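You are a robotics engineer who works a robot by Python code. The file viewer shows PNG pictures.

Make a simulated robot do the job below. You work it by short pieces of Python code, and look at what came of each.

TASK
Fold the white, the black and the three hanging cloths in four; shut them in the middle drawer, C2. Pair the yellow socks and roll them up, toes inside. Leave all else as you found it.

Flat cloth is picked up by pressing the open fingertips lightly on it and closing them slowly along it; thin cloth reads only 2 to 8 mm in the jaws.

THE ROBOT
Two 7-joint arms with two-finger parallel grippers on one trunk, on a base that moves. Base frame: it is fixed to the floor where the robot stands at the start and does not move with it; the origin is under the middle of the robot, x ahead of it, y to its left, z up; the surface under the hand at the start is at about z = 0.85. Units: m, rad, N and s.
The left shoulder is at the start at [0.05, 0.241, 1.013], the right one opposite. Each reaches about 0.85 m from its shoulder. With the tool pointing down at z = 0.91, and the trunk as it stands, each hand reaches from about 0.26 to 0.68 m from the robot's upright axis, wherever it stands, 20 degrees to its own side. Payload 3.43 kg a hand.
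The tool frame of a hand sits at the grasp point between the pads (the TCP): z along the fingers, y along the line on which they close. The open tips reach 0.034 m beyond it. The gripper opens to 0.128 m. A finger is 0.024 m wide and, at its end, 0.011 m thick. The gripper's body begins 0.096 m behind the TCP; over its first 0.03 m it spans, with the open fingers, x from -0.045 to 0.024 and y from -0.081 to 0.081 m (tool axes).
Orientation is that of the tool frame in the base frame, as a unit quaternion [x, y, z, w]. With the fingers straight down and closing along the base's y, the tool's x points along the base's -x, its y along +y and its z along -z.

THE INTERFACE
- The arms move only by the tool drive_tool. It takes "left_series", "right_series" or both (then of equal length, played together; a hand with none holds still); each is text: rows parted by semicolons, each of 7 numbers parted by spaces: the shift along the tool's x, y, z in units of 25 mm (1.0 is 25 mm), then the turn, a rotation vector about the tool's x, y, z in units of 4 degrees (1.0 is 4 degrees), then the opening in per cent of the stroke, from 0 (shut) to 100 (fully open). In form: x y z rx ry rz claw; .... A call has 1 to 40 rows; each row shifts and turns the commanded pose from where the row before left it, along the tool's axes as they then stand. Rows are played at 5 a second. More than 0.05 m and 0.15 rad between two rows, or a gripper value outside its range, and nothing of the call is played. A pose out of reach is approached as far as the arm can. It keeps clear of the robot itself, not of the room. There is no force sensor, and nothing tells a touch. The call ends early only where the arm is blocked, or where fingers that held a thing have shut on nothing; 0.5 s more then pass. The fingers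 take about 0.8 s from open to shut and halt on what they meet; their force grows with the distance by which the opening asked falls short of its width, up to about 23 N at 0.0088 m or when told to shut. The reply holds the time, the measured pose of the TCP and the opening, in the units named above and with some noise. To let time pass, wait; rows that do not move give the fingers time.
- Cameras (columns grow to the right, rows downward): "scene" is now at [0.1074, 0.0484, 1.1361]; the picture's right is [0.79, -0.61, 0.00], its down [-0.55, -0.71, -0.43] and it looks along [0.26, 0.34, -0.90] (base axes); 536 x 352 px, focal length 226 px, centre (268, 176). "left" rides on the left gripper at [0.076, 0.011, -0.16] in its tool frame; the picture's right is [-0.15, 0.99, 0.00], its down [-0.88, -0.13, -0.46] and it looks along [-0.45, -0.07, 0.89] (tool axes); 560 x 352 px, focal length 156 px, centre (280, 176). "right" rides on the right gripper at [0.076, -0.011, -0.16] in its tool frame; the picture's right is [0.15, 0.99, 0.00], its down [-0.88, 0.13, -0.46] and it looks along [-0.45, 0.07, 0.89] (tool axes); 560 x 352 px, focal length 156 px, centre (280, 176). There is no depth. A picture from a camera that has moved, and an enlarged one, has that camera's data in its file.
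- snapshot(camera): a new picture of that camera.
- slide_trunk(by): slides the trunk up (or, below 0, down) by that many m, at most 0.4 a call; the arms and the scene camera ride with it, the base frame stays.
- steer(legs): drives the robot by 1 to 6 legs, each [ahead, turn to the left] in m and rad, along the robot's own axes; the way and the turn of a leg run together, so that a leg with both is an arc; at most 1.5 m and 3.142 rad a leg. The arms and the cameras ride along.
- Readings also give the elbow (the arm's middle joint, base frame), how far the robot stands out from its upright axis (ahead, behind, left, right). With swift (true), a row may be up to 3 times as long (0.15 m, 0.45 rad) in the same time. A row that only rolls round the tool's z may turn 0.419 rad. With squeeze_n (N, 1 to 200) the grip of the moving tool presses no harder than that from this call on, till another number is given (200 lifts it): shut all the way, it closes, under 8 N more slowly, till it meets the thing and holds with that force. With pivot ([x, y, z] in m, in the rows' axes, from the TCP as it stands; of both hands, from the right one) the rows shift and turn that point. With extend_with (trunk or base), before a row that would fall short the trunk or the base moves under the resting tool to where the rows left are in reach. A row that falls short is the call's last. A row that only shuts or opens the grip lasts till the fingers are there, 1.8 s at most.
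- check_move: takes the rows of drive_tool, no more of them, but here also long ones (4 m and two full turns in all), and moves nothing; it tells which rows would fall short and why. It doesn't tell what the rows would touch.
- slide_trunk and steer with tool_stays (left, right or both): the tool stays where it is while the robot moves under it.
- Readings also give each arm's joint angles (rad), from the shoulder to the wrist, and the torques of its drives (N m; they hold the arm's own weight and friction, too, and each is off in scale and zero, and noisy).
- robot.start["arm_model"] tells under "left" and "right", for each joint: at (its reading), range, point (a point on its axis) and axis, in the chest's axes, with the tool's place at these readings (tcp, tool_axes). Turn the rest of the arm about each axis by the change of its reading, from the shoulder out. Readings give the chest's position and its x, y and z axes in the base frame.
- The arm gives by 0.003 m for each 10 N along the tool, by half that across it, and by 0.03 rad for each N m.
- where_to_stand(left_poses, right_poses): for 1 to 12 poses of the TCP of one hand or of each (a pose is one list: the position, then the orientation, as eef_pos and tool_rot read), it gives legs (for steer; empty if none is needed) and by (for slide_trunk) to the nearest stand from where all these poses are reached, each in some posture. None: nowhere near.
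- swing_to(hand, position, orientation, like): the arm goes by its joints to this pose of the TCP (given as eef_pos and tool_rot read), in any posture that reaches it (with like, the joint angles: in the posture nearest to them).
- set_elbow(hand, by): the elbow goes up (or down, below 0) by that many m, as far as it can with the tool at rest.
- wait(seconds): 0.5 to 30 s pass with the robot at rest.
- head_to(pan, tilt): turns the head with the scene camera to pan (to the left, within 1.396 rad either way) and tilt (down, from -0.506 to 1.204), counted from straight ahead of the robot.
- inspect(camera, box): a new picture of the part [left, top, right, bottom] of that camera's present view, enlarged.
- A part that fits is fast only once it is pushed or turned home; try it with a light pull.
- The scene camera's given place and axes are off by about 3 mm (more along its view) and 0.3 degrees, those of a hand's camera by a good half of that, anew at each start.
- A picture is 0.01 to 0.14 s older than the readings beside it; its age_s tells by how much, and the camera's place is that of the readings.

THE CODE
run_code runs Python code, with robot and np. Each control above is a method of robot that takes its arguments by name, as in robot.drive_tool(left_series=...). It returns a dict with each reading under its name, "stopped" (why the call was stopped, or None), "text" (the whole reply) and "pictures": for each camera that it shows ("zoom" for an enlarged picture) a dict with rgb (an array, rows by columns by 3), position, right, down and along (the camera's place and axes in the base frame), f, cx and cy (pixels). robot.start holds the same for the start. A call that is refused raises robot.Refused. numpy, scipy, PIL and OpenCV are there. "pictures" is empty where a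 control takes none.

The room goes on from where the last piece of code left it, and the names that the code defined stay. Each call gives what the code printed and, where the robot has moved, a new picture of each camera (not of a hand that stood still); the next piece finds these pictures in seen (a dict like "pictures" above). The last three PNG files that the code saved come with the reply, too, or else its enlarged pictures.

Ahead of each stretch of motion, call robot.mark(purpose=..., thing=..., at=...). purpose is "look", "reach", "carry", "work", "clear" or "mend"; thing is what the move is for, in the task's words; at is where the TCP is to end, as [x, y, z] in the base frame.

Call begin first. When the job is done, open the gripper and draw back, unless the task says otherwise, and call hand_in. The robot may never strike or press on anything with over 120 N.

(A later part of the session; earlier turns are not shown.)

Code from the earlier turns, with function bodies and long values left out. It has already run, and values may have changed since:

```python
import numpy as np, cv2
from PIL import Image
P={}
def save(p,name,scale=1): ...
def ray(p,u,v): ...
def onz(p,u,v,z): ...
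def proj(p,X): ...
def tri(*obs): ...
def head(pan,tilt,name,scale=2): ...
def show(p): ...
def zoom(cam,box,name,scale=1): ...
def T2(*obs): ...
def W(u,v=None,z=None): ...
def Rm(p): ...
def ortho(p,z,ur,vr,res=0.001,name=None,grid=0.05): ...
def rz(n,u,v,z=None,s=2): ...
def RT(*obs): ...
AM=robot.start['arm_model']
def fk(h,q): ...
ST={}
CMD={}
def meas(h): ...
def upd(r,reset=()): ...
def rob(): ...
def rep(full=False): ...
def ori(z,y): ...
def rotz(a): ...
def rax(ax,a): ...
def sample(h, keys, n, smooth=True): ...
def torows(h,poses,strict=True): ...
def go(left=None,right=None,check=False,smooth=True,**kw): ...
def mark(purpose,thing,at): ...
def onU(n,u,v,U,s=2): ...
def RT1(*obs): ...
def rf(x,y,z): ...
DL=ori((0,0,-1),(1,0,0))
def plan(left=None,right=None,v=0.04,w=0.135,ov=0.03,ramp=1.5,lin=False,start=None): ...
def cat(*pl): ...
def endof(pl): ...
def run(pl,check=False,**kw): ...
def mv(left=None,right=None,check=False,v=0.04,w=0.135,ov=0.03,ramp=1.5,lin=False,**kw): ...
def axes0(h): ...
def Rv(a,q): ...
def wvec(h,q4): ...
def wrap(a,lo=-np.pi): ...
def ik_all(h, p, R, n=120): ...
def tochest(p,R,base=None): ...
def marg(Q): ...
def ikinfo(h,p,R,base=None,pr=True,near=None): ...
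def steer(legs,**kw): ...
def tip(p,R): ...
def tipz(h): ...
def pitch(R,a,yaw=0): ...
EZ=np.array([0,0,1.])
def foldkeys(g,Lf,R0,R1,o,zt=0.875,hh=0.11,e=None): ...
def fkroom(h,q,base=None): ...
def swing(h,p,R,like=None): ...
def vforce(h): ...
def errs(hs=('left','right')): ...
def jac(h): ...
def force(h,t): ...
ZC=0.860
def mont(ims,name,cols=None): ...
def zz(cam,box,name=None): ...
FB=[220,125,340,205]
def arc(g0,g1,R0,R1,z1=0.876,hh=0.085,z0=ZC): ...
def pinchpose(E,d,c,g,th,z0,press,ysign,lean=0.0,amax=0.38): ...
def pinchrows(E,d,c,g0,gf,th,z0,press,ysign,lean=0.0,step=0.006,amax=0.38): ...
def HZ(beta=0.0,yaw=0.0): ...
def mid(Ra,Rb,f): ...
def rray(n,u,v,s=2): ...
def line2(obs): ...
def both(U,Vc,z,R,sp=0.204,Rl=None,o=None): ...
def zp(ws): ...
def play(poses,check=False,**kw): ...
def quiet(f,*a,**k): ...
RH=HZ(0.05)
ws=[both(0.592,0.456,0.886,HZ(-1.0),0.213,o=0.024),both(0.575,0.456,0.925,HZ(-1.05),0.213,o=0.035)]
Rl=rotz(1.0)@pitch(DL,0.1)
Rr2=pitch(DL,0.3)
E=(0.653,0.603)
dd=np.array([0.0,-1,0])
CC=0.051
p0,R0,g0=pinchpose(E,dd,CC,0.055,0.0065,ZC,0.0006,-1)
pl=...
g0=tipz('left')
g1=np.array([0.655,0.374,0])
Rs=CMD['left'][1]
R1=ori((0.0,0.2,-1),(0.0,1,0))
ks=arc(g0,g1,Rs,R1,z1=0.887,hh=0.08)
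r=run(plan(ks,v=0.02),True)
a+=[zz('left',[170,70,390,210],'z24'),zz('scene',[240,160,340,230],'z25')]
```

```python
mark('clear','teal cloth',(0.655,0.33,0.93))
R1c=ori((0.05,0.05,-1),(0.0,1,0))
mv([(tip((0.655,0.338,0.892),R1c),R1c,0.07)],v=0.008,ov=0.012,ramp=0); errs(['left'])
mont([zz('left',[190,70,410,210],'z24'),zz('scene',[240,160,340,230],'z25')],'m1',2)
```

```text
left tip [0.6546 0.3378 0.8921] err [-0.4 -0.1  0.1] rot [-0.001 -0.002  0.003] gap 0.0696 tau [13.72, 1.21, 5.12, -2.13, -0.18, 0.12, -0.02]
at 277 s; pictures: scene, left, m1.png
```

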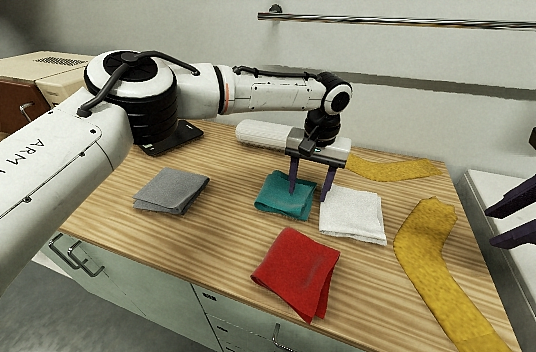

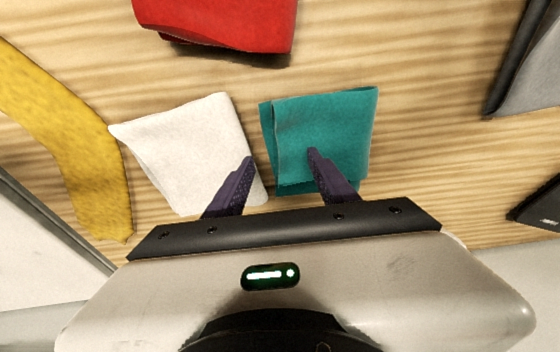

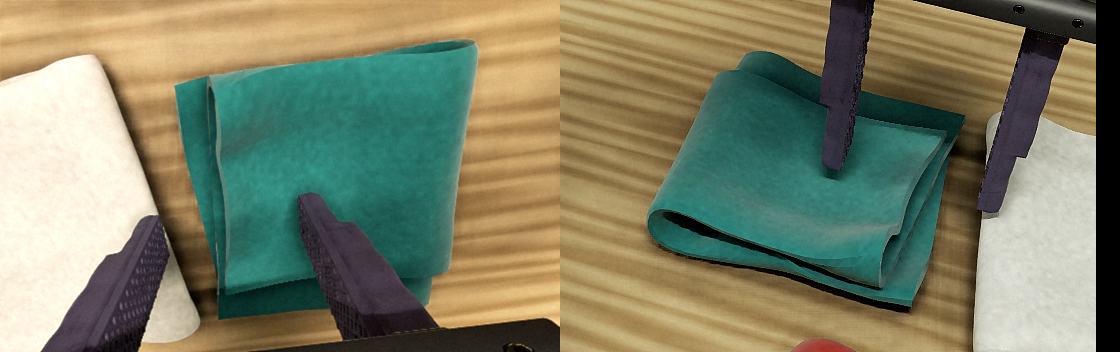

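```python
a=ortho('z24',0.875,(0.55,0.77),(0.28,0.5),0.0005,None,0.02); b=ortho('z25',0.875,(0.55,0.77),(0.28,0.5),0.0005,None,0.02); mont([a,b],'m1')
print(RT1(('z24',225,294,1),('z25',385,130,1)),RT1(('z24',218,318,1),('z25',405,115,1)),RT1(('z24',175,85,1),('z25',350,304,1)),RT1(('z24',208,77,1),('z25',325,283,1)))
```

```text
(array([0.707 , 0.3264, 0.8768]), array([0.0019, 0.0019])) (array([0.7294, 0.3185, 0.8711]), array([0.0022, 0.0022])) (array([0.5855, 0.3198, 0.8701]), array([0.002, 0.002])) (array([0.5835, 0.3347, 0.8828]), array([0.0037, 0.0037]))
at 277 s; pictures: m1.png
```

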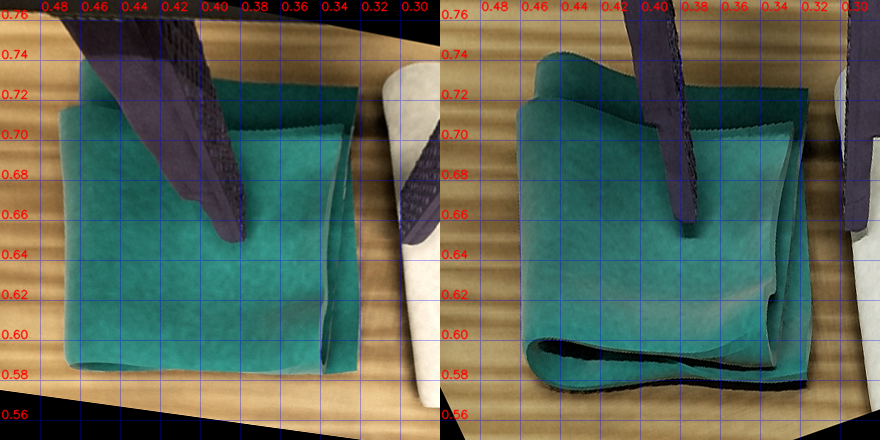

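```python
h0=rob()[2]; Rd=rotz(h0)@DL; Rc=CMD['left'][1]
pl=plan([((0.645,0.345,0.985),mid(Rc,Rd,0.15),0.06),(rf(0.40,0.17,1.03),Rd,0.05)],[(rf(0.45,-0.26,1.035),mid(CMD['right'][1],Rd,0.3),0.045),(rf(0.40,-0.27,1.03),Rd,0.05)])
r=run(pl,True)
if 'every row' in r['text']:
    mark('reach','black cloth',(0.53,-0.25,1.03)); run(pl)
    steer([[-0.10,-1.55],[0.595,0],[0.09,1.314]]); rep()
    p=head(-0.05,0.8,'e1',2)
```

```text
13 rows: every row is in reach
[]
t 290.1 stopped None robot(U,V,hd) [ 0.0799 -0.3384 -0.23  ] chest z 1.1546 out [0.47, 0.28, 0.5, 0.56]
  left p [ 0.5064 -0.2652  1.0303] err mm [0. 0. 0.] rot err [0. 0. 0.] gap 0.0506 elbow [0.439 0.028 1.253]
     q [2.011, 0.757, -1.728, 1.955, 1.918, -1.592, -0.387] tau [9.08, -1.91, 5.87, -2.36, -0.11, -0.06, -0.02]
  right p [ 0.4069 -0.693   1.0299] err mm [0. 0. 0.] rot err [0. 0. 0.] gap 0.0484 elbow [ 0.17  -0.873  1.222]
     q [1.983, 1.038, -1.698, 1.977, -1.29, 1.696, -0.627] tau [11.53, -4.35, 10.1, -0.31, -0.02, 0.04, -0.12]
at 291 s; pictures: scene, right, left, e1.png
```

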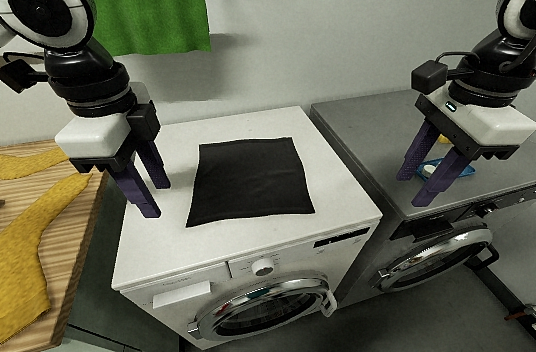

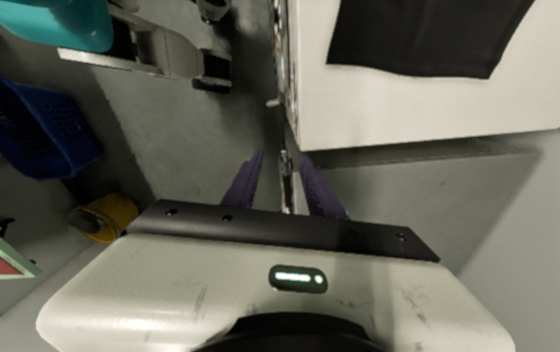

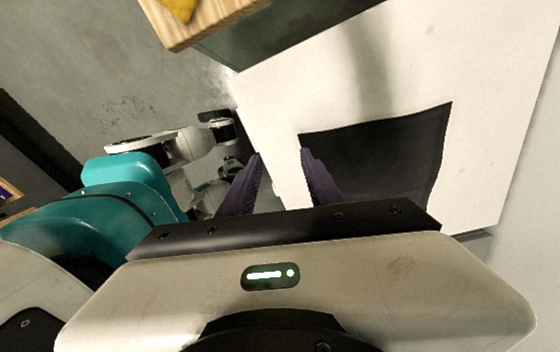

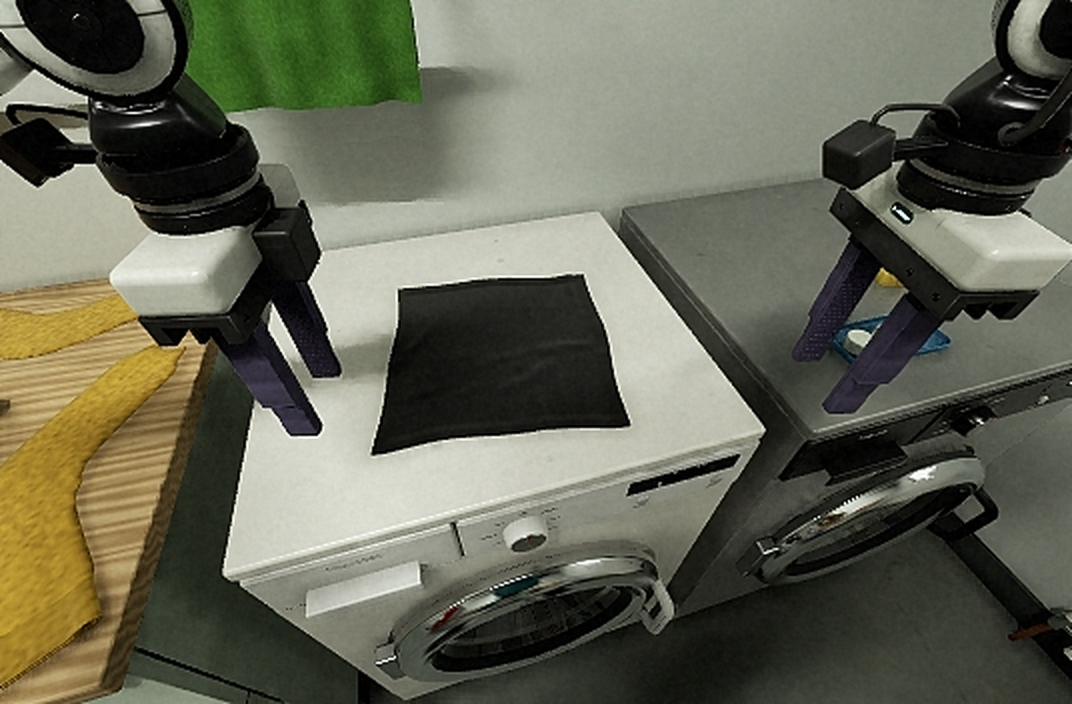

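```python
P['r6']=seen['right'];P['l6']=seen['left']
zz('scene',[170,125,330,235],'z25');zz('left',[280,85,470,205],'z24');zz('right',[310,0,530,130],'z26')
mont([P['z25'],P['z24'],P['z26']],'m1',2)
```

```text
at 291 s; pictures: m1.png
```

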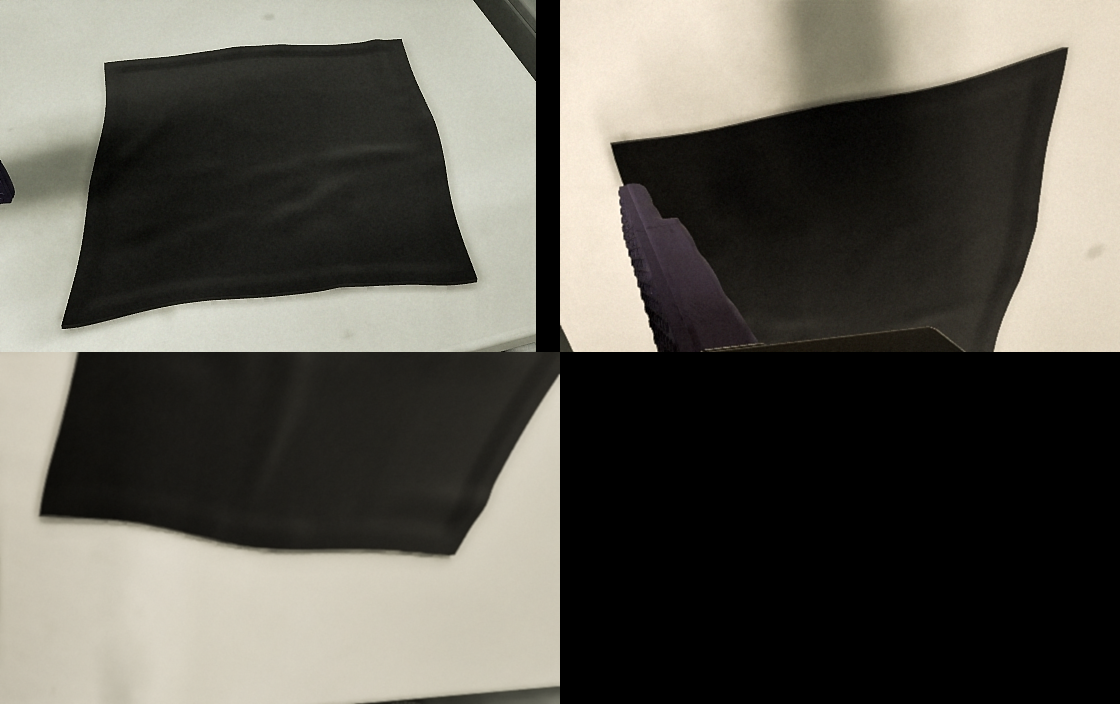

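```python
print('FL',RT1(('z25',62,326,1),('z24',51,143,1)),'BL',RT1(('z25',105,63,1),('z24',507,48,1)))
print('FR',RT1(('z25',477,280,1),('z26',40,164,1)),'BR',RT1(('z25',401,39,1),('z26',455,202,1)))
ZW=0.850
for n,uv in [('z24',(51,143)),('z24',(507,48)),('z26',(40,164)),('z26',(455,202)),('z25',(62,326)),('z25',(105,63)),('z25',(477,280)),('z25',(401,39)),('z25',(102,318)),('z25',(440,283))]: print(n,rz(n,*uv,ZW+0.004,1))
```

```text
FL (array([ 0.5428, -0.2742,  0.8491]), array([0.0003, 0.0003])) BL (array([ 0.851 , -0.3257,  0.8451]), array([0.0011, 0.0011]))
FR (array([ 0.4983, -0.575 ,  0.8497]), array([0.002, 0.002])) BR (array([ 0.7884, -0.6214,  0.8597]), array([0.0017, 0.0017]))
z24 [ 0.5428 -0.2732  0.854 ]
z24 [ 0.844  -0.3231  0.854 ]
z26 [ 0.499  -0.5744  0.854 ]
z26 [ 0.7975 -0.6213  0.854 ]
z25 [ 0.5391 -0.2751  0.854 ]
z25 [ 0.8371 -0.3263  0.854 ]
z25 [ 0.4937 -0.5739  0.854 ]
z25 [ 0.7929 -0.6241  0.854 ]
z25 [ 0.538  -0.3028  0.854 ]
z25 [ 0.4989 -0.5463  0.854 ]
at 291 s; pictures: none, as the robot has not moved
```

```python
YW=-0.157; eu=np.array([np.cos(YW),np.sin(YW),0]); CC=0.039
EL=(0.540,-0.301); ER=(0.5015,-0.5475)
def pp(E,z0,press=0.0): return pinchpose(E,eu,CC,0.049,0.003,z0,press,1)
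pL,RG,_=pp(EL,0.850); pR,_,_=pp(ER,0.850)
pl=plan([(pL+EZ*0.05,RG,0.049),(pL+EZ*0.003,RG,0.049)],[(pR+EZ*0.05,RG,0.049),(pR+EZ*0.003,RG,0.049)],v=0.03,ramp=2.5)
r=run(pl,True)
if 'every row' in r['text']:
    mark('reach','black cloth',pL); run(pl); errs()
    for z0 in (0.850,0.848,0.846):
        mv([(pp(EL,z0)[0],RG)],[(pp(ER,z0)[0],RG)],v=0.01,ramp=0); print(z0); errs()
        e=[meas(h)[0][2]-CMD[h][0][2] for h in AM]
        if min(e)>0.0011 or max(e)>0.002: break
    mont([zz('left',FB),zz('right',FB)],'m1')
```

```text
12 rows: every row is in reach
   left tip [ 0.5547 -0.3034  0.8549] err [ 0.3 -0.2  0.2] rot [ 0.003 -0.    -0.001] gap 0.0506 tau [10.48, 0.02, 6.26, -0.96, -0.29, 0.09, -0.08]
   right tip [ 0.5161 -0.5496  0.8545] err [ 0.3  0.1 -0.2] rot [ 0.003 -0.    -0.001] gap 0.0484 tau [14.95, -0.7, 10.06, 1.29, -0.09, -0.01, -0.07]
0.85
   left tip [ 0.555  -0.3034  0.8526] err [ 0.6 -0.2  0.9] rot [ 0.003 -0.    -0.001] gap 0.0506 tau [10.32, -0.62, 5.72, -0.57, -0.25, 0.09, -0.01]
   right tip [ 0.5162 -0.5496  0.8522] err [0.4 0.  0.5] rot [ 0.003 -0.    -0.001] gap 0.0484 tau [14.49, -1.32, 9.62, 1.12, -0.11, 0.11, -0.06]
0.848
   left tip [ 0.5551 -0.3034  0.852 ] err [ 0.6 -0.2  2.3] rot [ 0.003 -0.003 -0.001] gap 0.0506 tau [8.96, -0.8, 5.12, -0.78, -0.24, 0.26, -0.03]
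   right tip [ 0.5163 -0.5496  0.8519] err [0.3 0.1 2.1] rot [ 0.004 -0.005 -0.001] gap 0.0484 tau [13.0, -2.2, 8.51, 0.85, -0.03, -0.02, -0.13]
at 295 s; pictures: scene, right, left, m1.png
```

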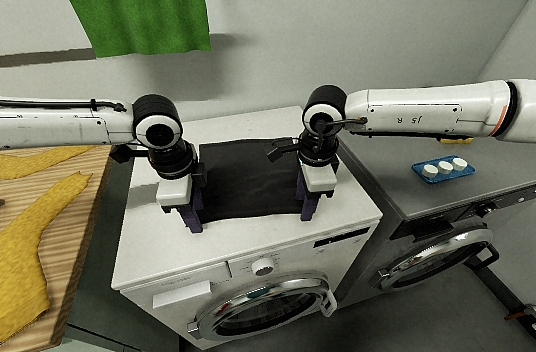

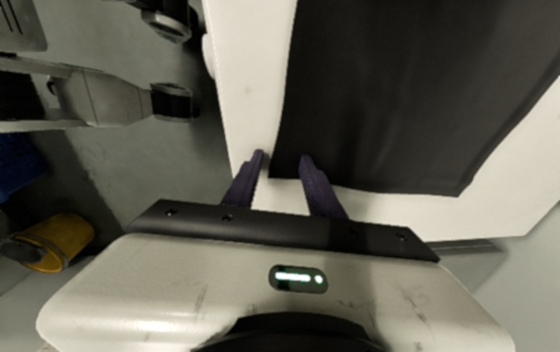

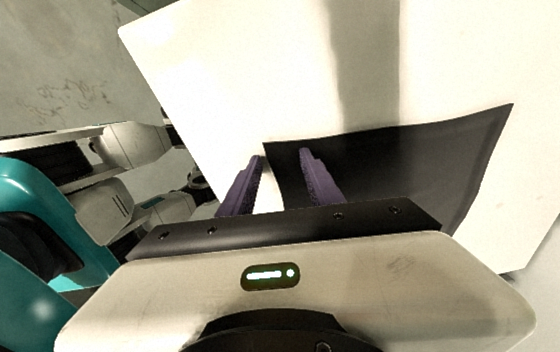

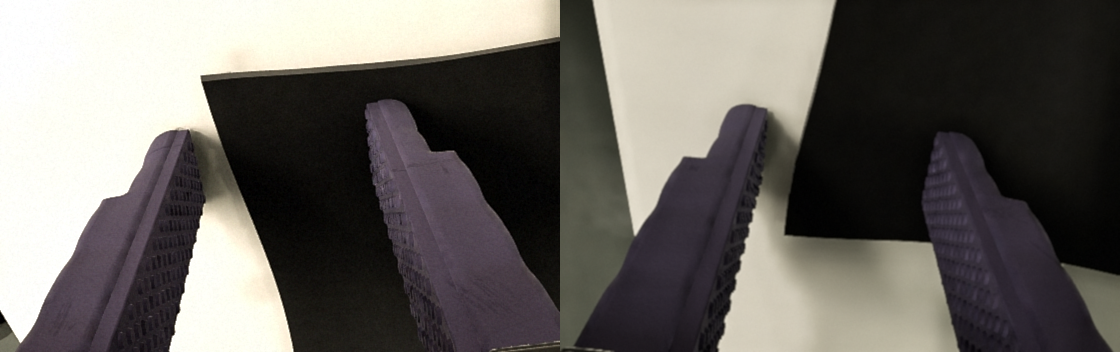

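```python
ZW=0.850
mark('work','black cloth',pL)
run({'left':pinchrows(EL,eu,CC,0.049,0.008,0.003,ZW,0.001,1,amax=0.1),'right':pinchrows(ER,eu,CC,0.049,0.008,0.003,ZW,0.001,1,amax=0.1)}); errs()
a=[zz('left',FB),zz('right',FB)]; zz('scene',[170,125,330,235],'z25')
mont(a+[P['z25']],'m1',2)
ortho('z25',ZW+0.004,(0.48,0.88),(-0.66,-0.24),0.0007,'o1',0.02);
```

```text
left tip [ 0.5748 -0.3061  0.8529] err [0.3 0.4 2.4] rot [-0.001  0.001 -0.002] gap 0.0054 tau [9.71, -0.81, 5.19, -0.93, -0.49, 0.0, -0.01]
   right tip [ 0.5358 -0.5527  0.8527] err [-0.2  0.1  2.2] rot [ 0.003  0.001 -0.002] gap 0.0054 tau [13.73, -1.09, 8.37, 1.04, -0.34, 0.08, -0.07]
at 297 s; pictures: scene, right, left, m1.png, o1.png
```

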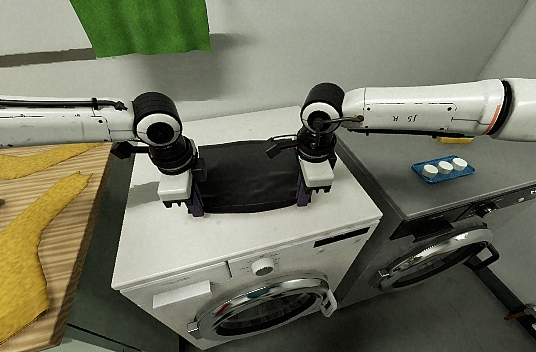

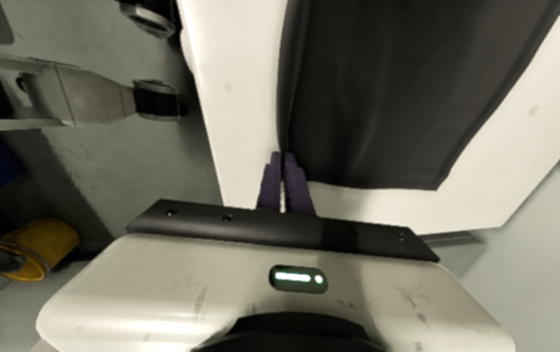

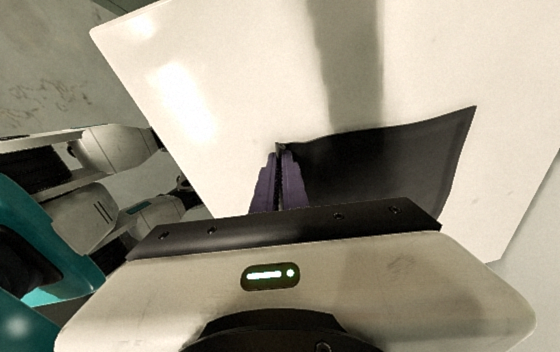

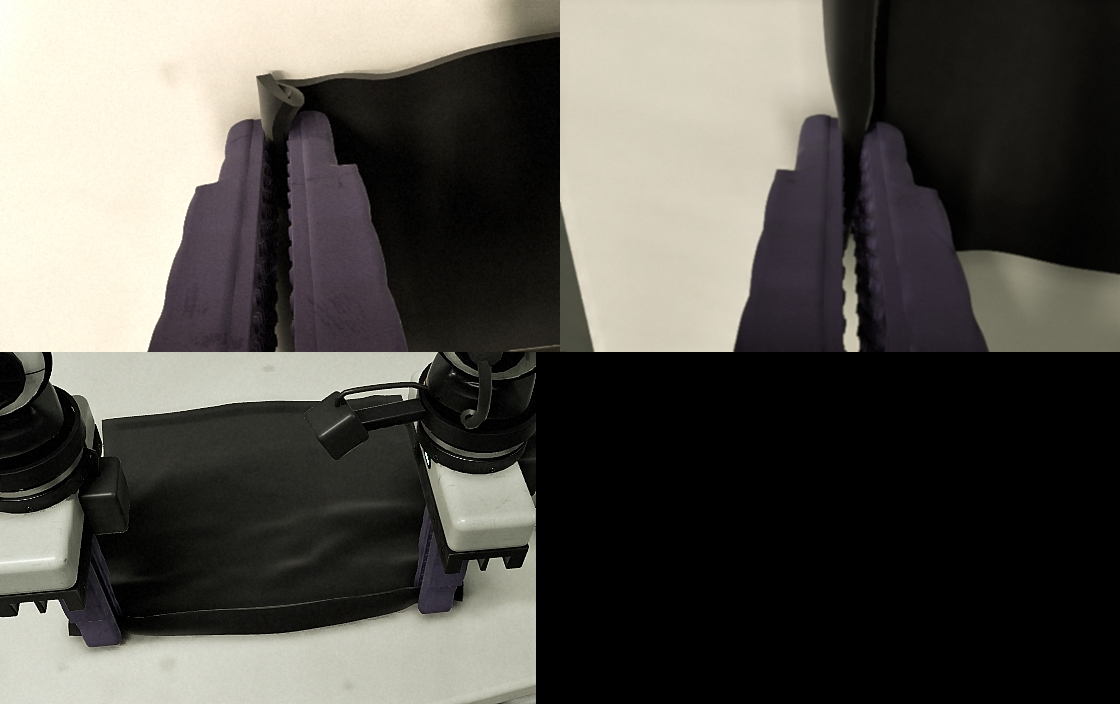

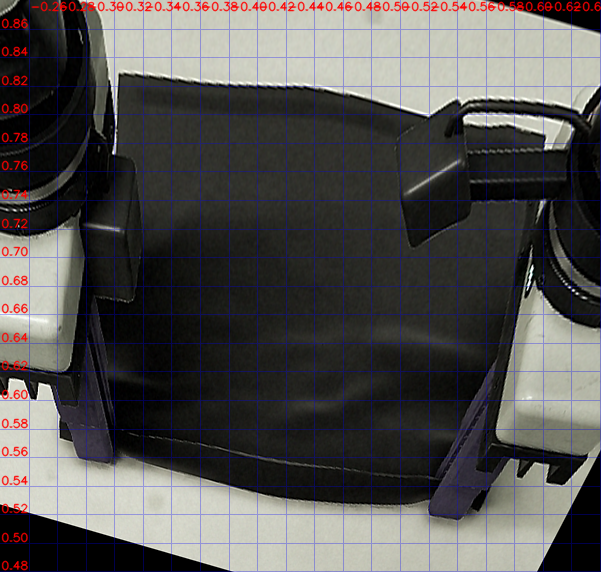

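```python
RV=pitch(DL,0.27,YW); R2=pitch(DL,0.40,YW)
tL=np.array([0.782,-0.341,0]);tR=np.array([0.746,-0.586,0]); Rs=CMD['left'][1]
pl=plan(arc(tipz('left'),tL,Rs,RV,z1=ZW+0.017,z0=ZW),arc(tipz('right'),tR,Rs,RV,z1=ZW+0.017,z0=ZW),v=0.02,ramp=2)
pl2=plan([(tip(tL+0.031*eu+EZ*(ZW+0.028),R2),R2,0.05)],[(tip(tR+0.031*eu+EZ*(ZW+0.028),R2),R2,0.05)],v=0.008,ov=0.012,ramp=0,start=endof(pl))
r=run(cat(pl,pl2),True)
if 'every row' in r['text']:
    mark('work','black cloth',pl['left'][-1][0]); run(pl); errs()
    a=[zz('left',[200,110,380,230]),zz('right',[200,110,380,230])]
    mark('clear','black cloth',pl2['left'][-1][0]); run(pl2); errs()
    a+=[zz('left',[200,100,380,220],'z24'),zz('right',[180,90,380,220],'z26')]; mont(a,'m1',2)
    zz('scene',[180,120,320,210],'z25'); ortho('z25',ZW+0.008,(0.6,0.88),(-0.66,-0.26),0.0005,'o1',0.02);
```

```text
21 rows: every row is in reach
   left tip [ 0.7823 -0.3405  0.8671] err [0.5 0.4 0.1] rot [0.001 0.005 0.002] gap 0.0052 tau [14.4, -0.26, 4.59, -1.49, -0.48, 0.49, -0.05]
   right tip [ 0.7457 -0.5856  0.8668] err [-0.1  0.3 -0.2] rot [0.003 0.006 0.001] gap 0.005 tau [20.36, -0.42, 4.13, 0.35, -0.27, -0.4, -0.03]
   left tip [ 0.8125 -0.3459  0.8783] err [-0.1 -0.1  0.3] rot [-0.001  0.001  0.   ] gap 0.0504 tau [15.13, 0.42, 4.62, -1.41, -0.59, 0.57, -0.02]
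   right tip [ 0.7765 -0.5905  0.8777] err [-0.1  0.5 -0.3] rot [-0.002  0.002  0.   ] gap 0.0498 tau [19.9, -1.33, 4.77, -0.09, -0.26, -0.47, -0.1]
at 302 s; pictures: scene, right, left, m1.png, o1.png
```

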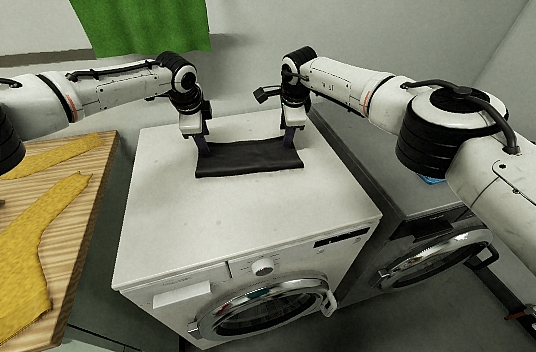

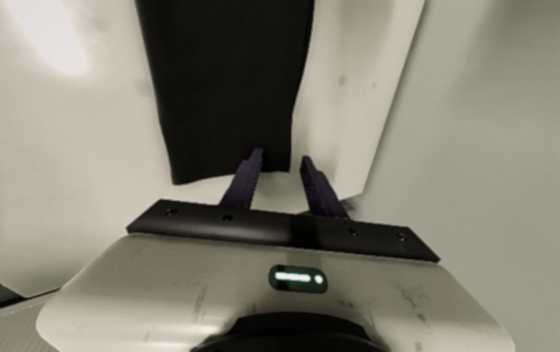

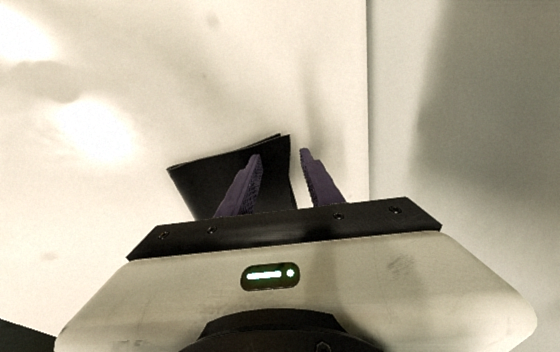

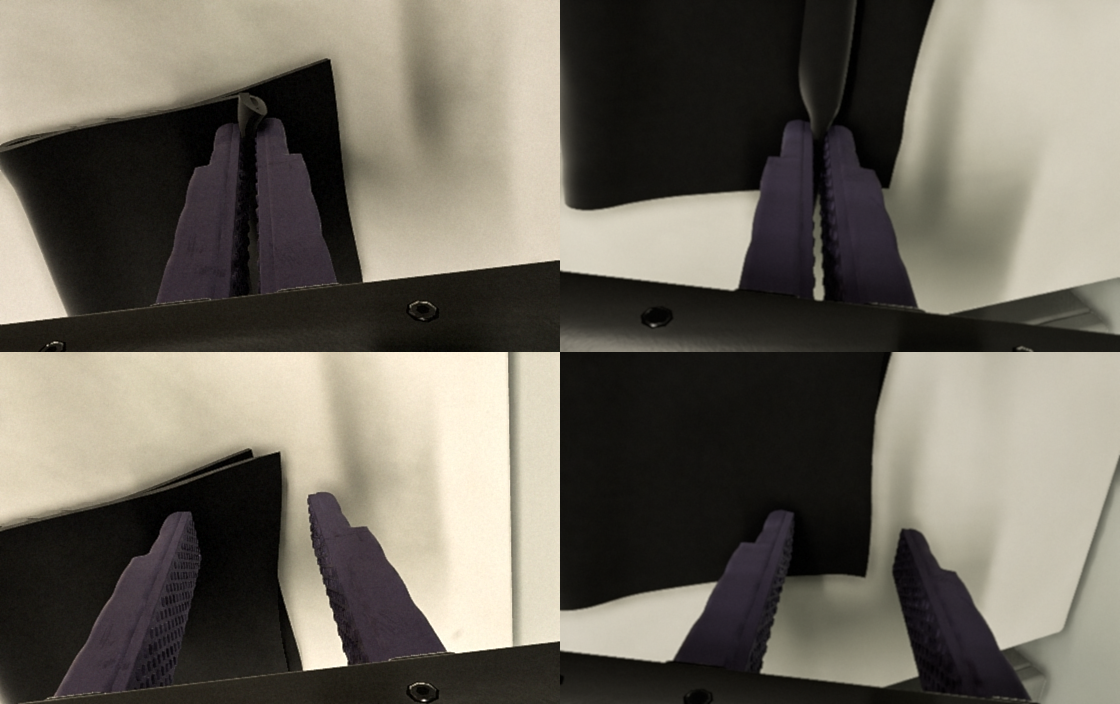

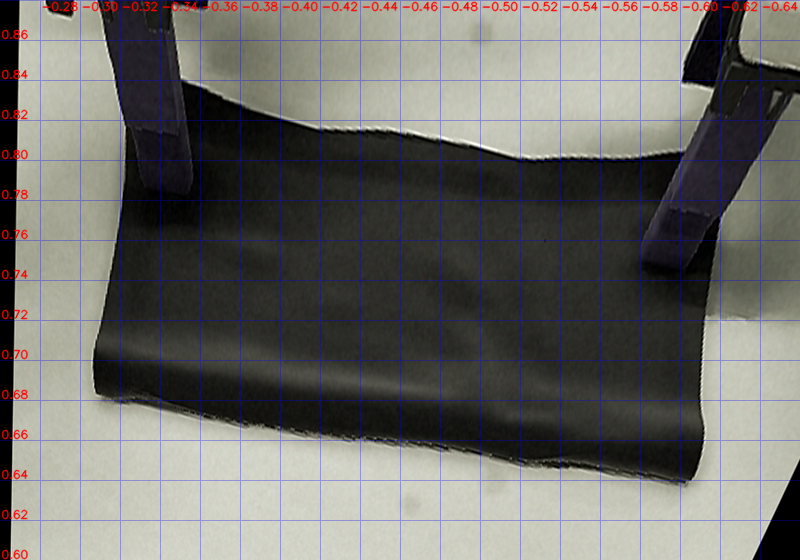

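```python
zq=ortho('z26',ZW+0.007,(0.6,0.88),(-0.68,-0.54),0.0005,None,0.02); zq2=ortho('z24',ZW+0.007,(0.6,0.88),(-0.40,-0.26),0.0005,None,0.02); mont([zq2,zq],'o1')
E=(0.724,-0.612); dd=np.array([0.135,0.99,0]); CC=0.045; LN=-0.27
p0,R0,g0=pinchpose(E,dd,CC,0.056,0.0065,ZW,0.0012,-1,LN); print(R0[:,2])
Rc=CMD['right'][1]; Rr2=pitch(DL,0.5,-0.1)
pl=plan([((0.785,-0.335,0.965),R2,0.05),((0.70,-0.20,1.03),Rr2,0.045),((0.64,-0.12,1.06),Rr2,0.04)],
        [((0.745,-0.585,0.955),mid(Rc,R0,0.2),0.055),(p0+EZ*0.045,R0,0.056),(p0+EZ*0.01,R0,0.056)],v=0.03)
r=run(pl,True)
if 'every row' in r['text']:
    mark('reach','black cloth',p0); run(pl); errs(['right'])
    mont([zz('right',[200,100,380,220],'z26'),zz('scene',[180,120,330,215],'z25')],'m1')
```

```text
[ 0.2769  0.0566 -0.9592]
17 rows: every row is in reach
   right tip [ 0.7263 -0.5953  0.8651] err [-0.1 -0.3 -0.7] rot [ 0.002 -0.    -0.002] gap 0.0548 tau [19.49, -1.53, 7.62, 0.68, -0.07, -0.27, -0.18]
at 306 s; pictures: scene, right, left, o1.png, m1.png
```

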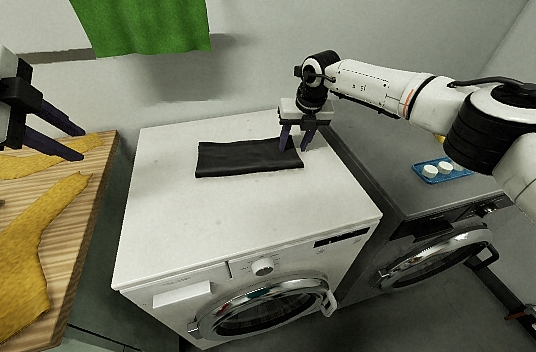

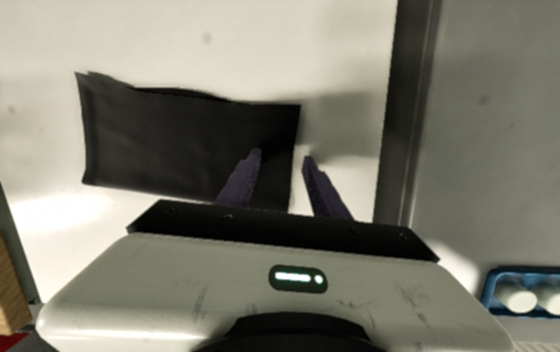

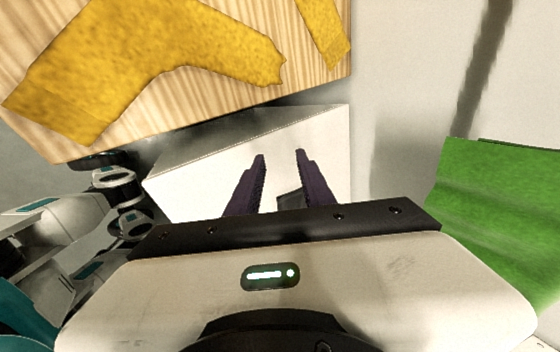

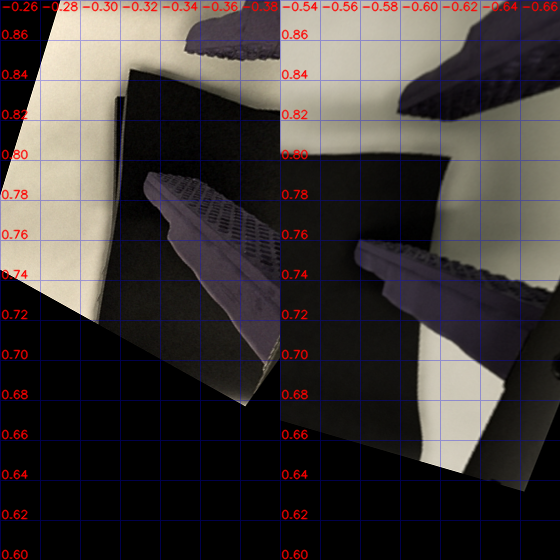

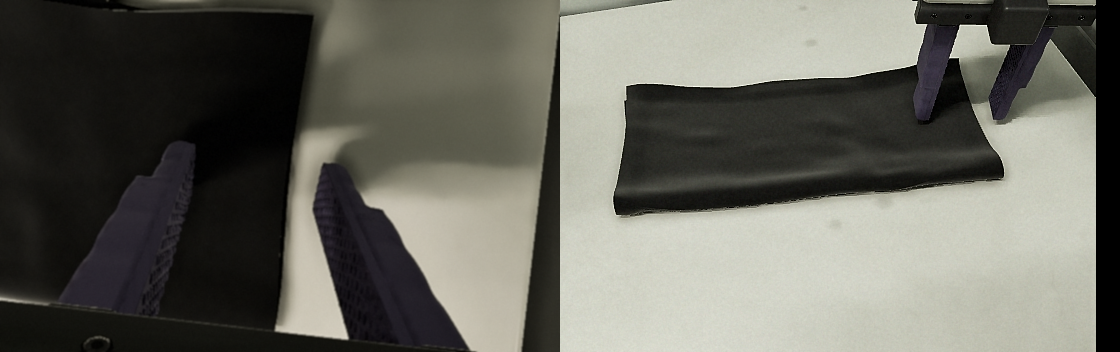

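```python
mark('work','black cloth',p0); PR=0.0018
p0,R0,g0=pinchpose(E,dd,CC,0.056,0.0065,ZW,PR,-1,LN)
mv(None,[(p0,R0)],v=0.005,ramp=0); errs(['right'])
run({'right':pinchrows(E,dd,CC,0.056,0.012,0.0065,ZW,PR,-1,LN)}); errs(['right'])
a=[zz('right',[200,90,380,210])]
g0=tipz('right'); g1=np.array([0.757,-0.367,0]); Rs=CMD['right'][1]
R1=ori((0.55,0.0,-1),(-0.16,-1,0))
ks=arc(g0,g1,Rs,R1,z1=ZW+0.028,hh=0.09,z0=ZW)
r=run(plan(None,ks,v=0.02),True)
if 'every row' in r['text'] and ST['right_finger_gap']>0.007:
    mark('work','black cloth',ks[-1][0]); mv(None,ks,v=0.02); errs(['right'])
def br(p,g=0.55): return (255*(p['rgb']/255.)**g).astype(np.uint8)
a+=[zz('right',[170,70,390,210],'z26'),zz('scene',[180,125,280,190],'z25')]; mont([br(x) for x in a],'m1',2)
```

```text
right tip [ 0.7261 -0.5951  0.8566] err [-0.3 -0.1  1.4] rot [ 0.001 -0.002 -0.002] gap 0.0548 tau [16.79, -1.13, 5.52, 0.92, -0.01, -0.06, -0.08]
   right tip [ 0.7291 -0.5739  0.857 ] err [-0.  -0.8  0.9] rot [ 0.004  0.006 -0.005] gap 0.0088 tau [17.22, -3.11, 7.61, 2.12, 0.38, -0.5, -0.13]
15 rows: right hand would fall short: row 14, 15 (row 14: the arm would meet the robot's body; short by 0.004 m and 0.0 rad; no clear posture reaches the last pose from here; it does with the base 0.1 m ahead and 0.0 to the left; it does with the tool turned by [0.192, -0.157, 0.07] rad about the base axes; with extend_with the robot looks for a place from which the rows are in reach)
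at 309 s; pictures: scene, right, m1.png
```

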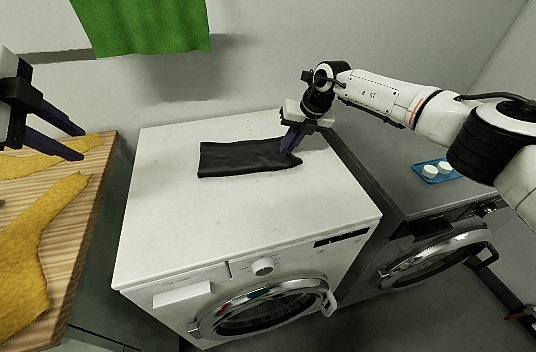

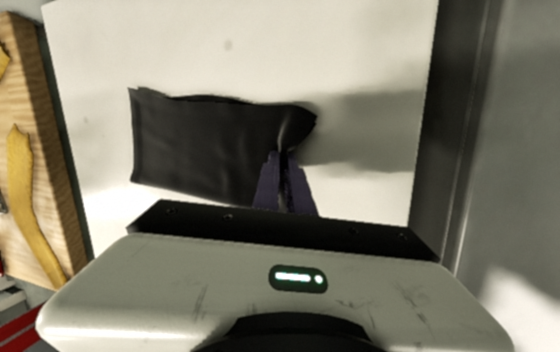

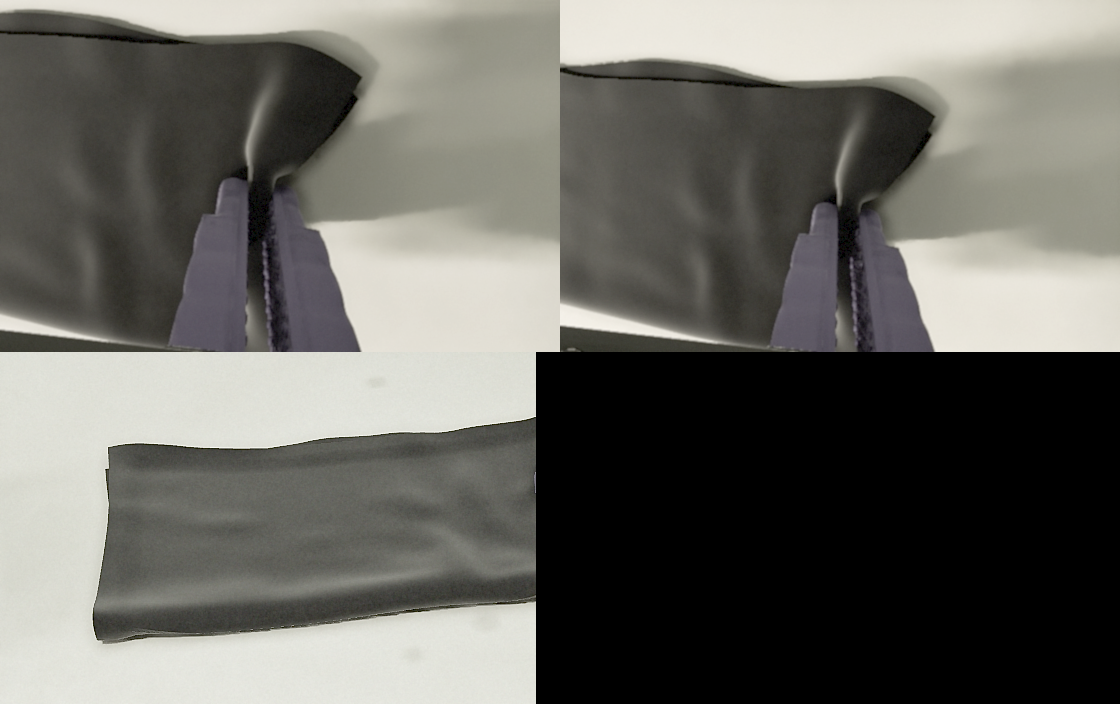

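```python
mark('work','black cloth',ks[-1][0])
mv(None,ks[:2],v=0.02)
steer([[0,0.22]],tool_stays='right'); rep()
R1=ori((0.36,-0.08,-1),(-0.16,-1,0)); R1c=ori((0.40,0.06,-1),(-0.16,-1,0))
ks=[(tip((0.753,-0.398,ZW+0.056),R1),R1),(tip((0.757,-0.367,ZW+0.028),R1),R1)]
pl=plan(None,ks,v=0.02); pl2=plan(None,[(tip((0.762,-0.331,ZW+0.033),R1c),R1c,0.07)],v=0.008,ov=0.012,ramp=0,start=endof(pl))
r=run(cat(pl,pl2),True)
mont([br(zz('right',[150,60,410,220],'z26')),br(zz('scene',[240,115,380,205],'z25'))],'m1',2)
ortho('z25',ZW+0.007,(0.6,0.88),(-0.56,-0.26),0.0005,'o1',0.02);
```

```text
[]
t 314.2 stopped None robot(U,V,hd) [ 0.0783 -0.3427 -0.01  ] chest z 1.1537 out [0.68, 0.28, 0.59, 0.42]
  left p [ 0.5796 -0.0032  1.0599] err mm [0. 0. 0.] rot err [0. 0. 0.] gap 0.04 elbow [0.246 0.183 1.216]
     q [2.122, 1.208, -1.836, 1.997, 1.454, -1.41, -0.648] tau [7.15, -4.59, 6.5, -1.94, -0.69, 0.58, -0.08]
  right p [ 0.7304 -0.4757  0.9708] err mm [0. 0. 0.] rot err [0. 0. 0.] gap 0.0088 elbow [ 0.409 -0.698  1.201]
     q [1.747, 0.435, -1.766, 1.236, -1.583, 1.14, 0.976] tau [17.0, -2.45, 10.28, -0.85, -0.23, -0.3, -0.21]
14 rows: every row is in reach
at 314 s; pictures: scene, right, left, m1.png, o1.png
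```

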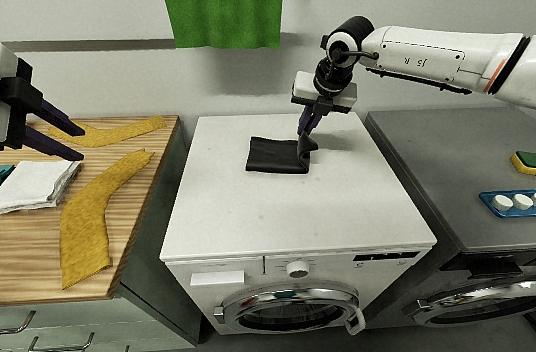

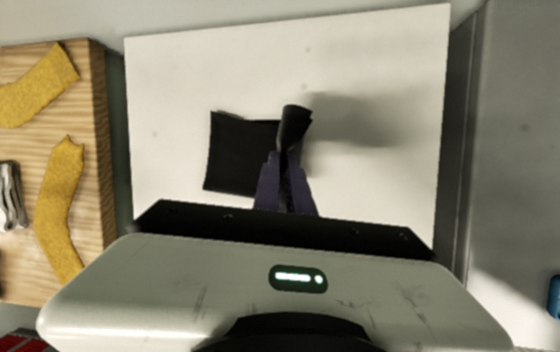

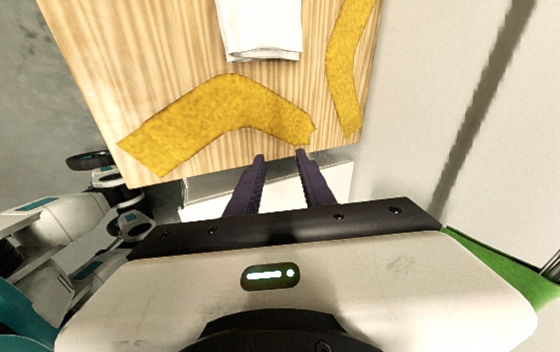

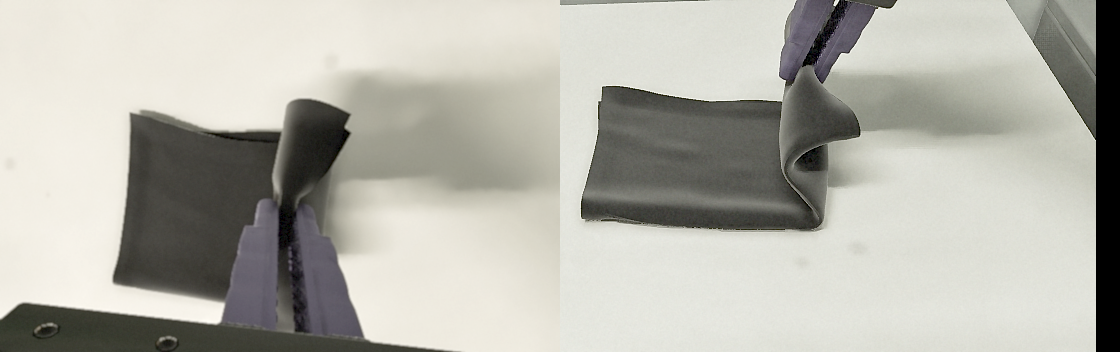

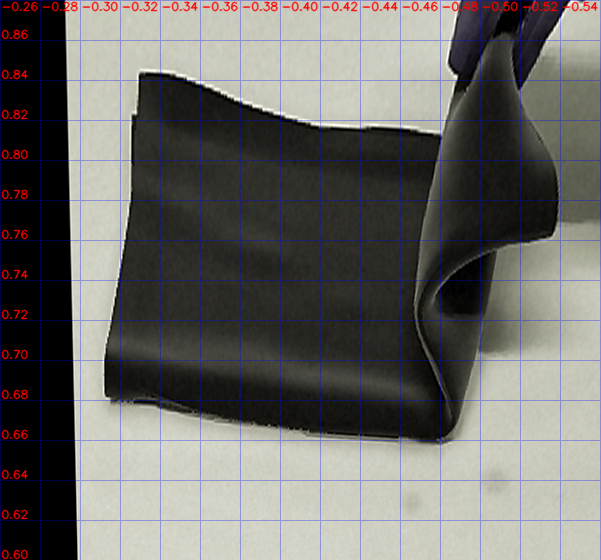

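```python
run(pl); a=[br(zz('right',[170,70,390,210]))]
mark('clear','black cloth',pl2['right'][-1][0]); run(pl2); errs(['right'])
a+=[br(zz('right',[190,70,410,210],'z26')),br(zz('scene',[230,115,330,185],'z25'))]; mont(a,'m1',2)
```

```text
right tip [ 0.7622 -0.3304  0.8831] err [0.3 0.7 0.1] rot [-0.004  0.001 -0.003] gap 0.0696 tau [18.43, -1.14, 6.14, 0.09, -0.33, -0.29, -0.11]
at 318 s; pictures: scene, right, m1.png
```

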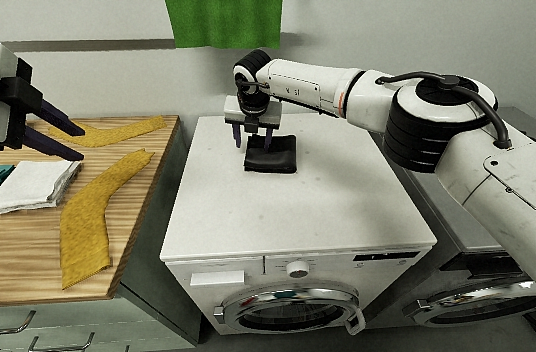

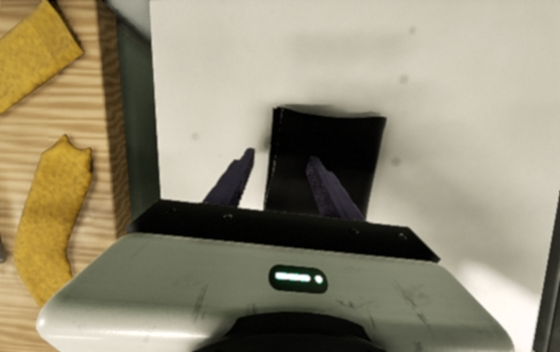

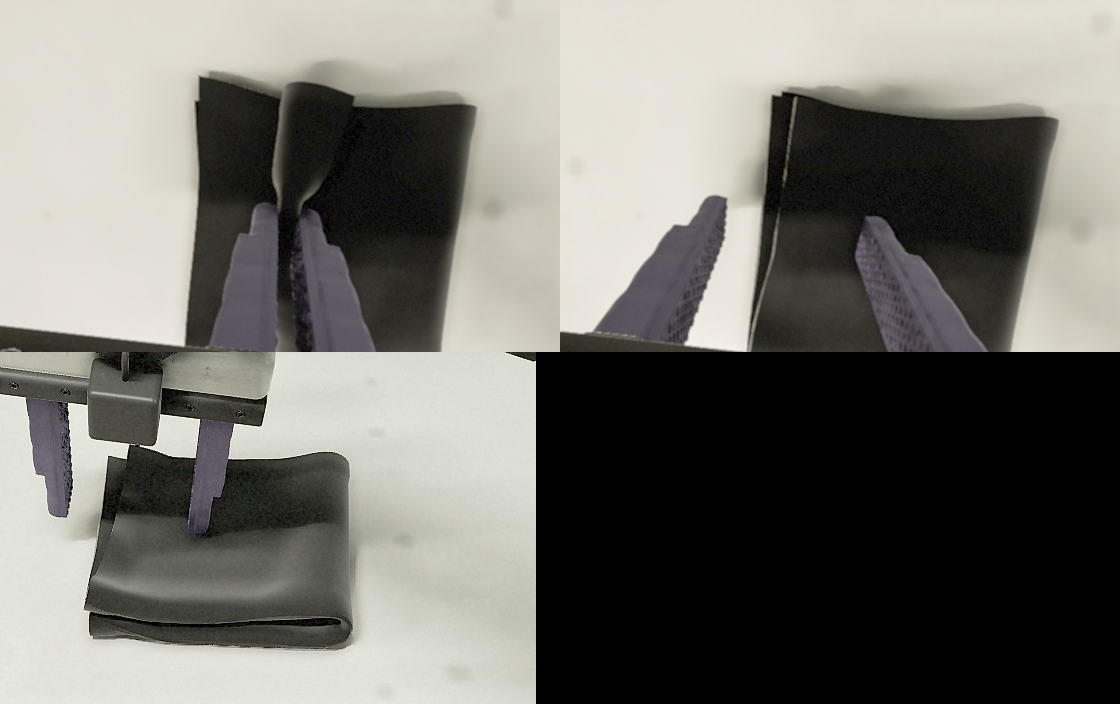

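```python
aL=np.array([0.80,-0.180,1.246]); aR=np.array([0.80,-0.383,1.246])
Rl=CMD['left'][1];Rr_=CMD['right'][1]
pl=plan([((0.59,-0.03,1.08),mid(Rl,RH,0.2),0.04),((0.66,-0.13,1.19),mid(Rl,RH,0.7),0.04),(tip(aL,RH),RH,0.04)],
        [((0.735,-0.34,0.975),mid(Rr_,RH,0.12),0.06),((0.70,-0.39,1.15),mid(Rr_,RH,0.7),0.045),(tip(aR,RH),RH,0.04)])
r=run(pl,True)
if 'every row' in r['text']:
    mark('reach','green hanging cloth',tip(aL,RH)); run(pl); errs()
    mont([zz('left',[170,60,340,166],'z21'),zz('right',[170,110,340,216],'z22')],'m1',2)
```

```text
17 rows: every row is in reach
   left tip [ 0.8001 -0.1797  1.2454] err [ 0.1  0.4 -0.6] rot [-0.001  0.001 -0.001] gap 0.04 tau [11.38, -0.54, 6.94, -2.24, -1.52, 0.05, -0.07]
   right tip [ 0.7998 -0.3827  1.2462] err [-0.2  0.3  0.2] rot [-0.001 -0.001  0.001] gap 0.0406 tau [15.16, 2.61, 6.58, -4.58, -0.82, 1.25, -0.07]
at 322 s; pictures: scene, right, left, m1.png
```

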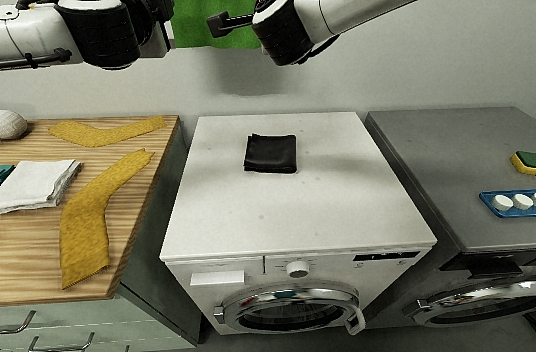

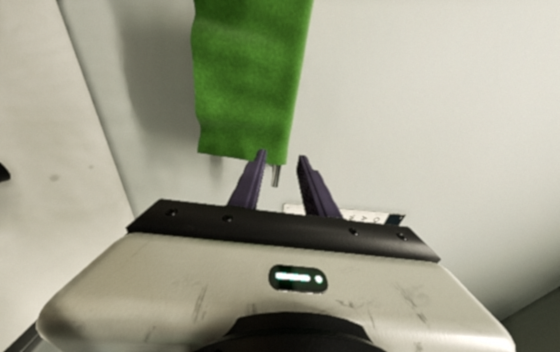

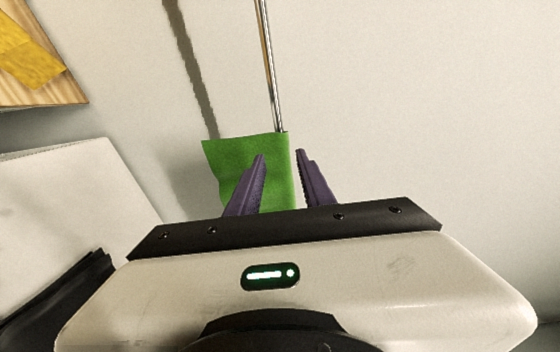

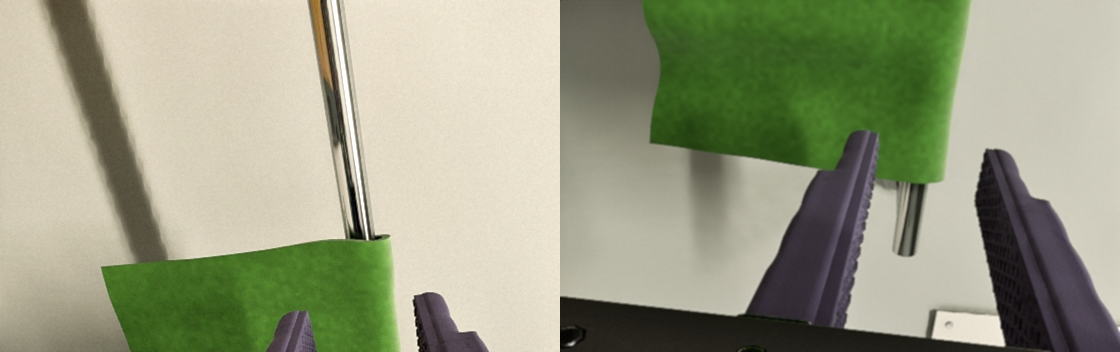

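```python
eL=onU('z21',362,241,0.859,1); eR=onU('z22',352,182,0.859,1); print(eL,eR,onU('z21',358,230,0.869,1),onU('z22',350,195,0.869,1))
bL=np.array([0.8685,eL[1]-0.028,1.2505]); bR=np.array([0.8690,eR[1]+0.028,1.2505])
pl=plan([(tip(bL-[0.03,0,0.0],RH),RH,0.04),(tip(bL,RH),RH,0.036)],[(tip(bR-[0.03,0,0.0],RH),RH,0.04),(tip(bR,RH),RH,0.036)],v=0.015,ramp=2)
r=run(pl,True)
if 'every row' in r['text'] and abs(bL[1]+0.18)<0.012 and abs(bR[1]+0.383)<0.012:
    mark('reach','green hanging cloth',tip(bL,RH)); run(cat(pl,{h:[(pl[h][-1][0],RH,0.0)] for h in AM}),squeeze_n=8); errs()
    mont([zz('left',[200,110,360,210]),zz('right',[200,110,360,210])],'m1',2)
```

```text
[ 0.859  -0.1555  1.2522] [ 0.859  -0.4144  1.2471] [ 0.869  -0.152   1.2512] [ 0.869  -0.4266  1.248 ]
7 rows: every row is in reach
   left tip [ 0.8675 -0.1828  1.2505] err [-1.   0.7  0.1] rot [-0.001  0.004  0.   ] gap 0.0056 tau [13.3, -0.58, 6.87, -2.74, -1.55, -0.15, -0.08]
   right tip [ 0.8678 -0.386   1.2508] err [-1.2  0.4  0.2] rot [-0.004 -0.002  0.   ] gap 0.0058 tau [16.87, 2.46, 6.86, -5.89, -0.86, 1.08, -0.12]
at 327 s; pictures: scene, right, left, m1.png
```

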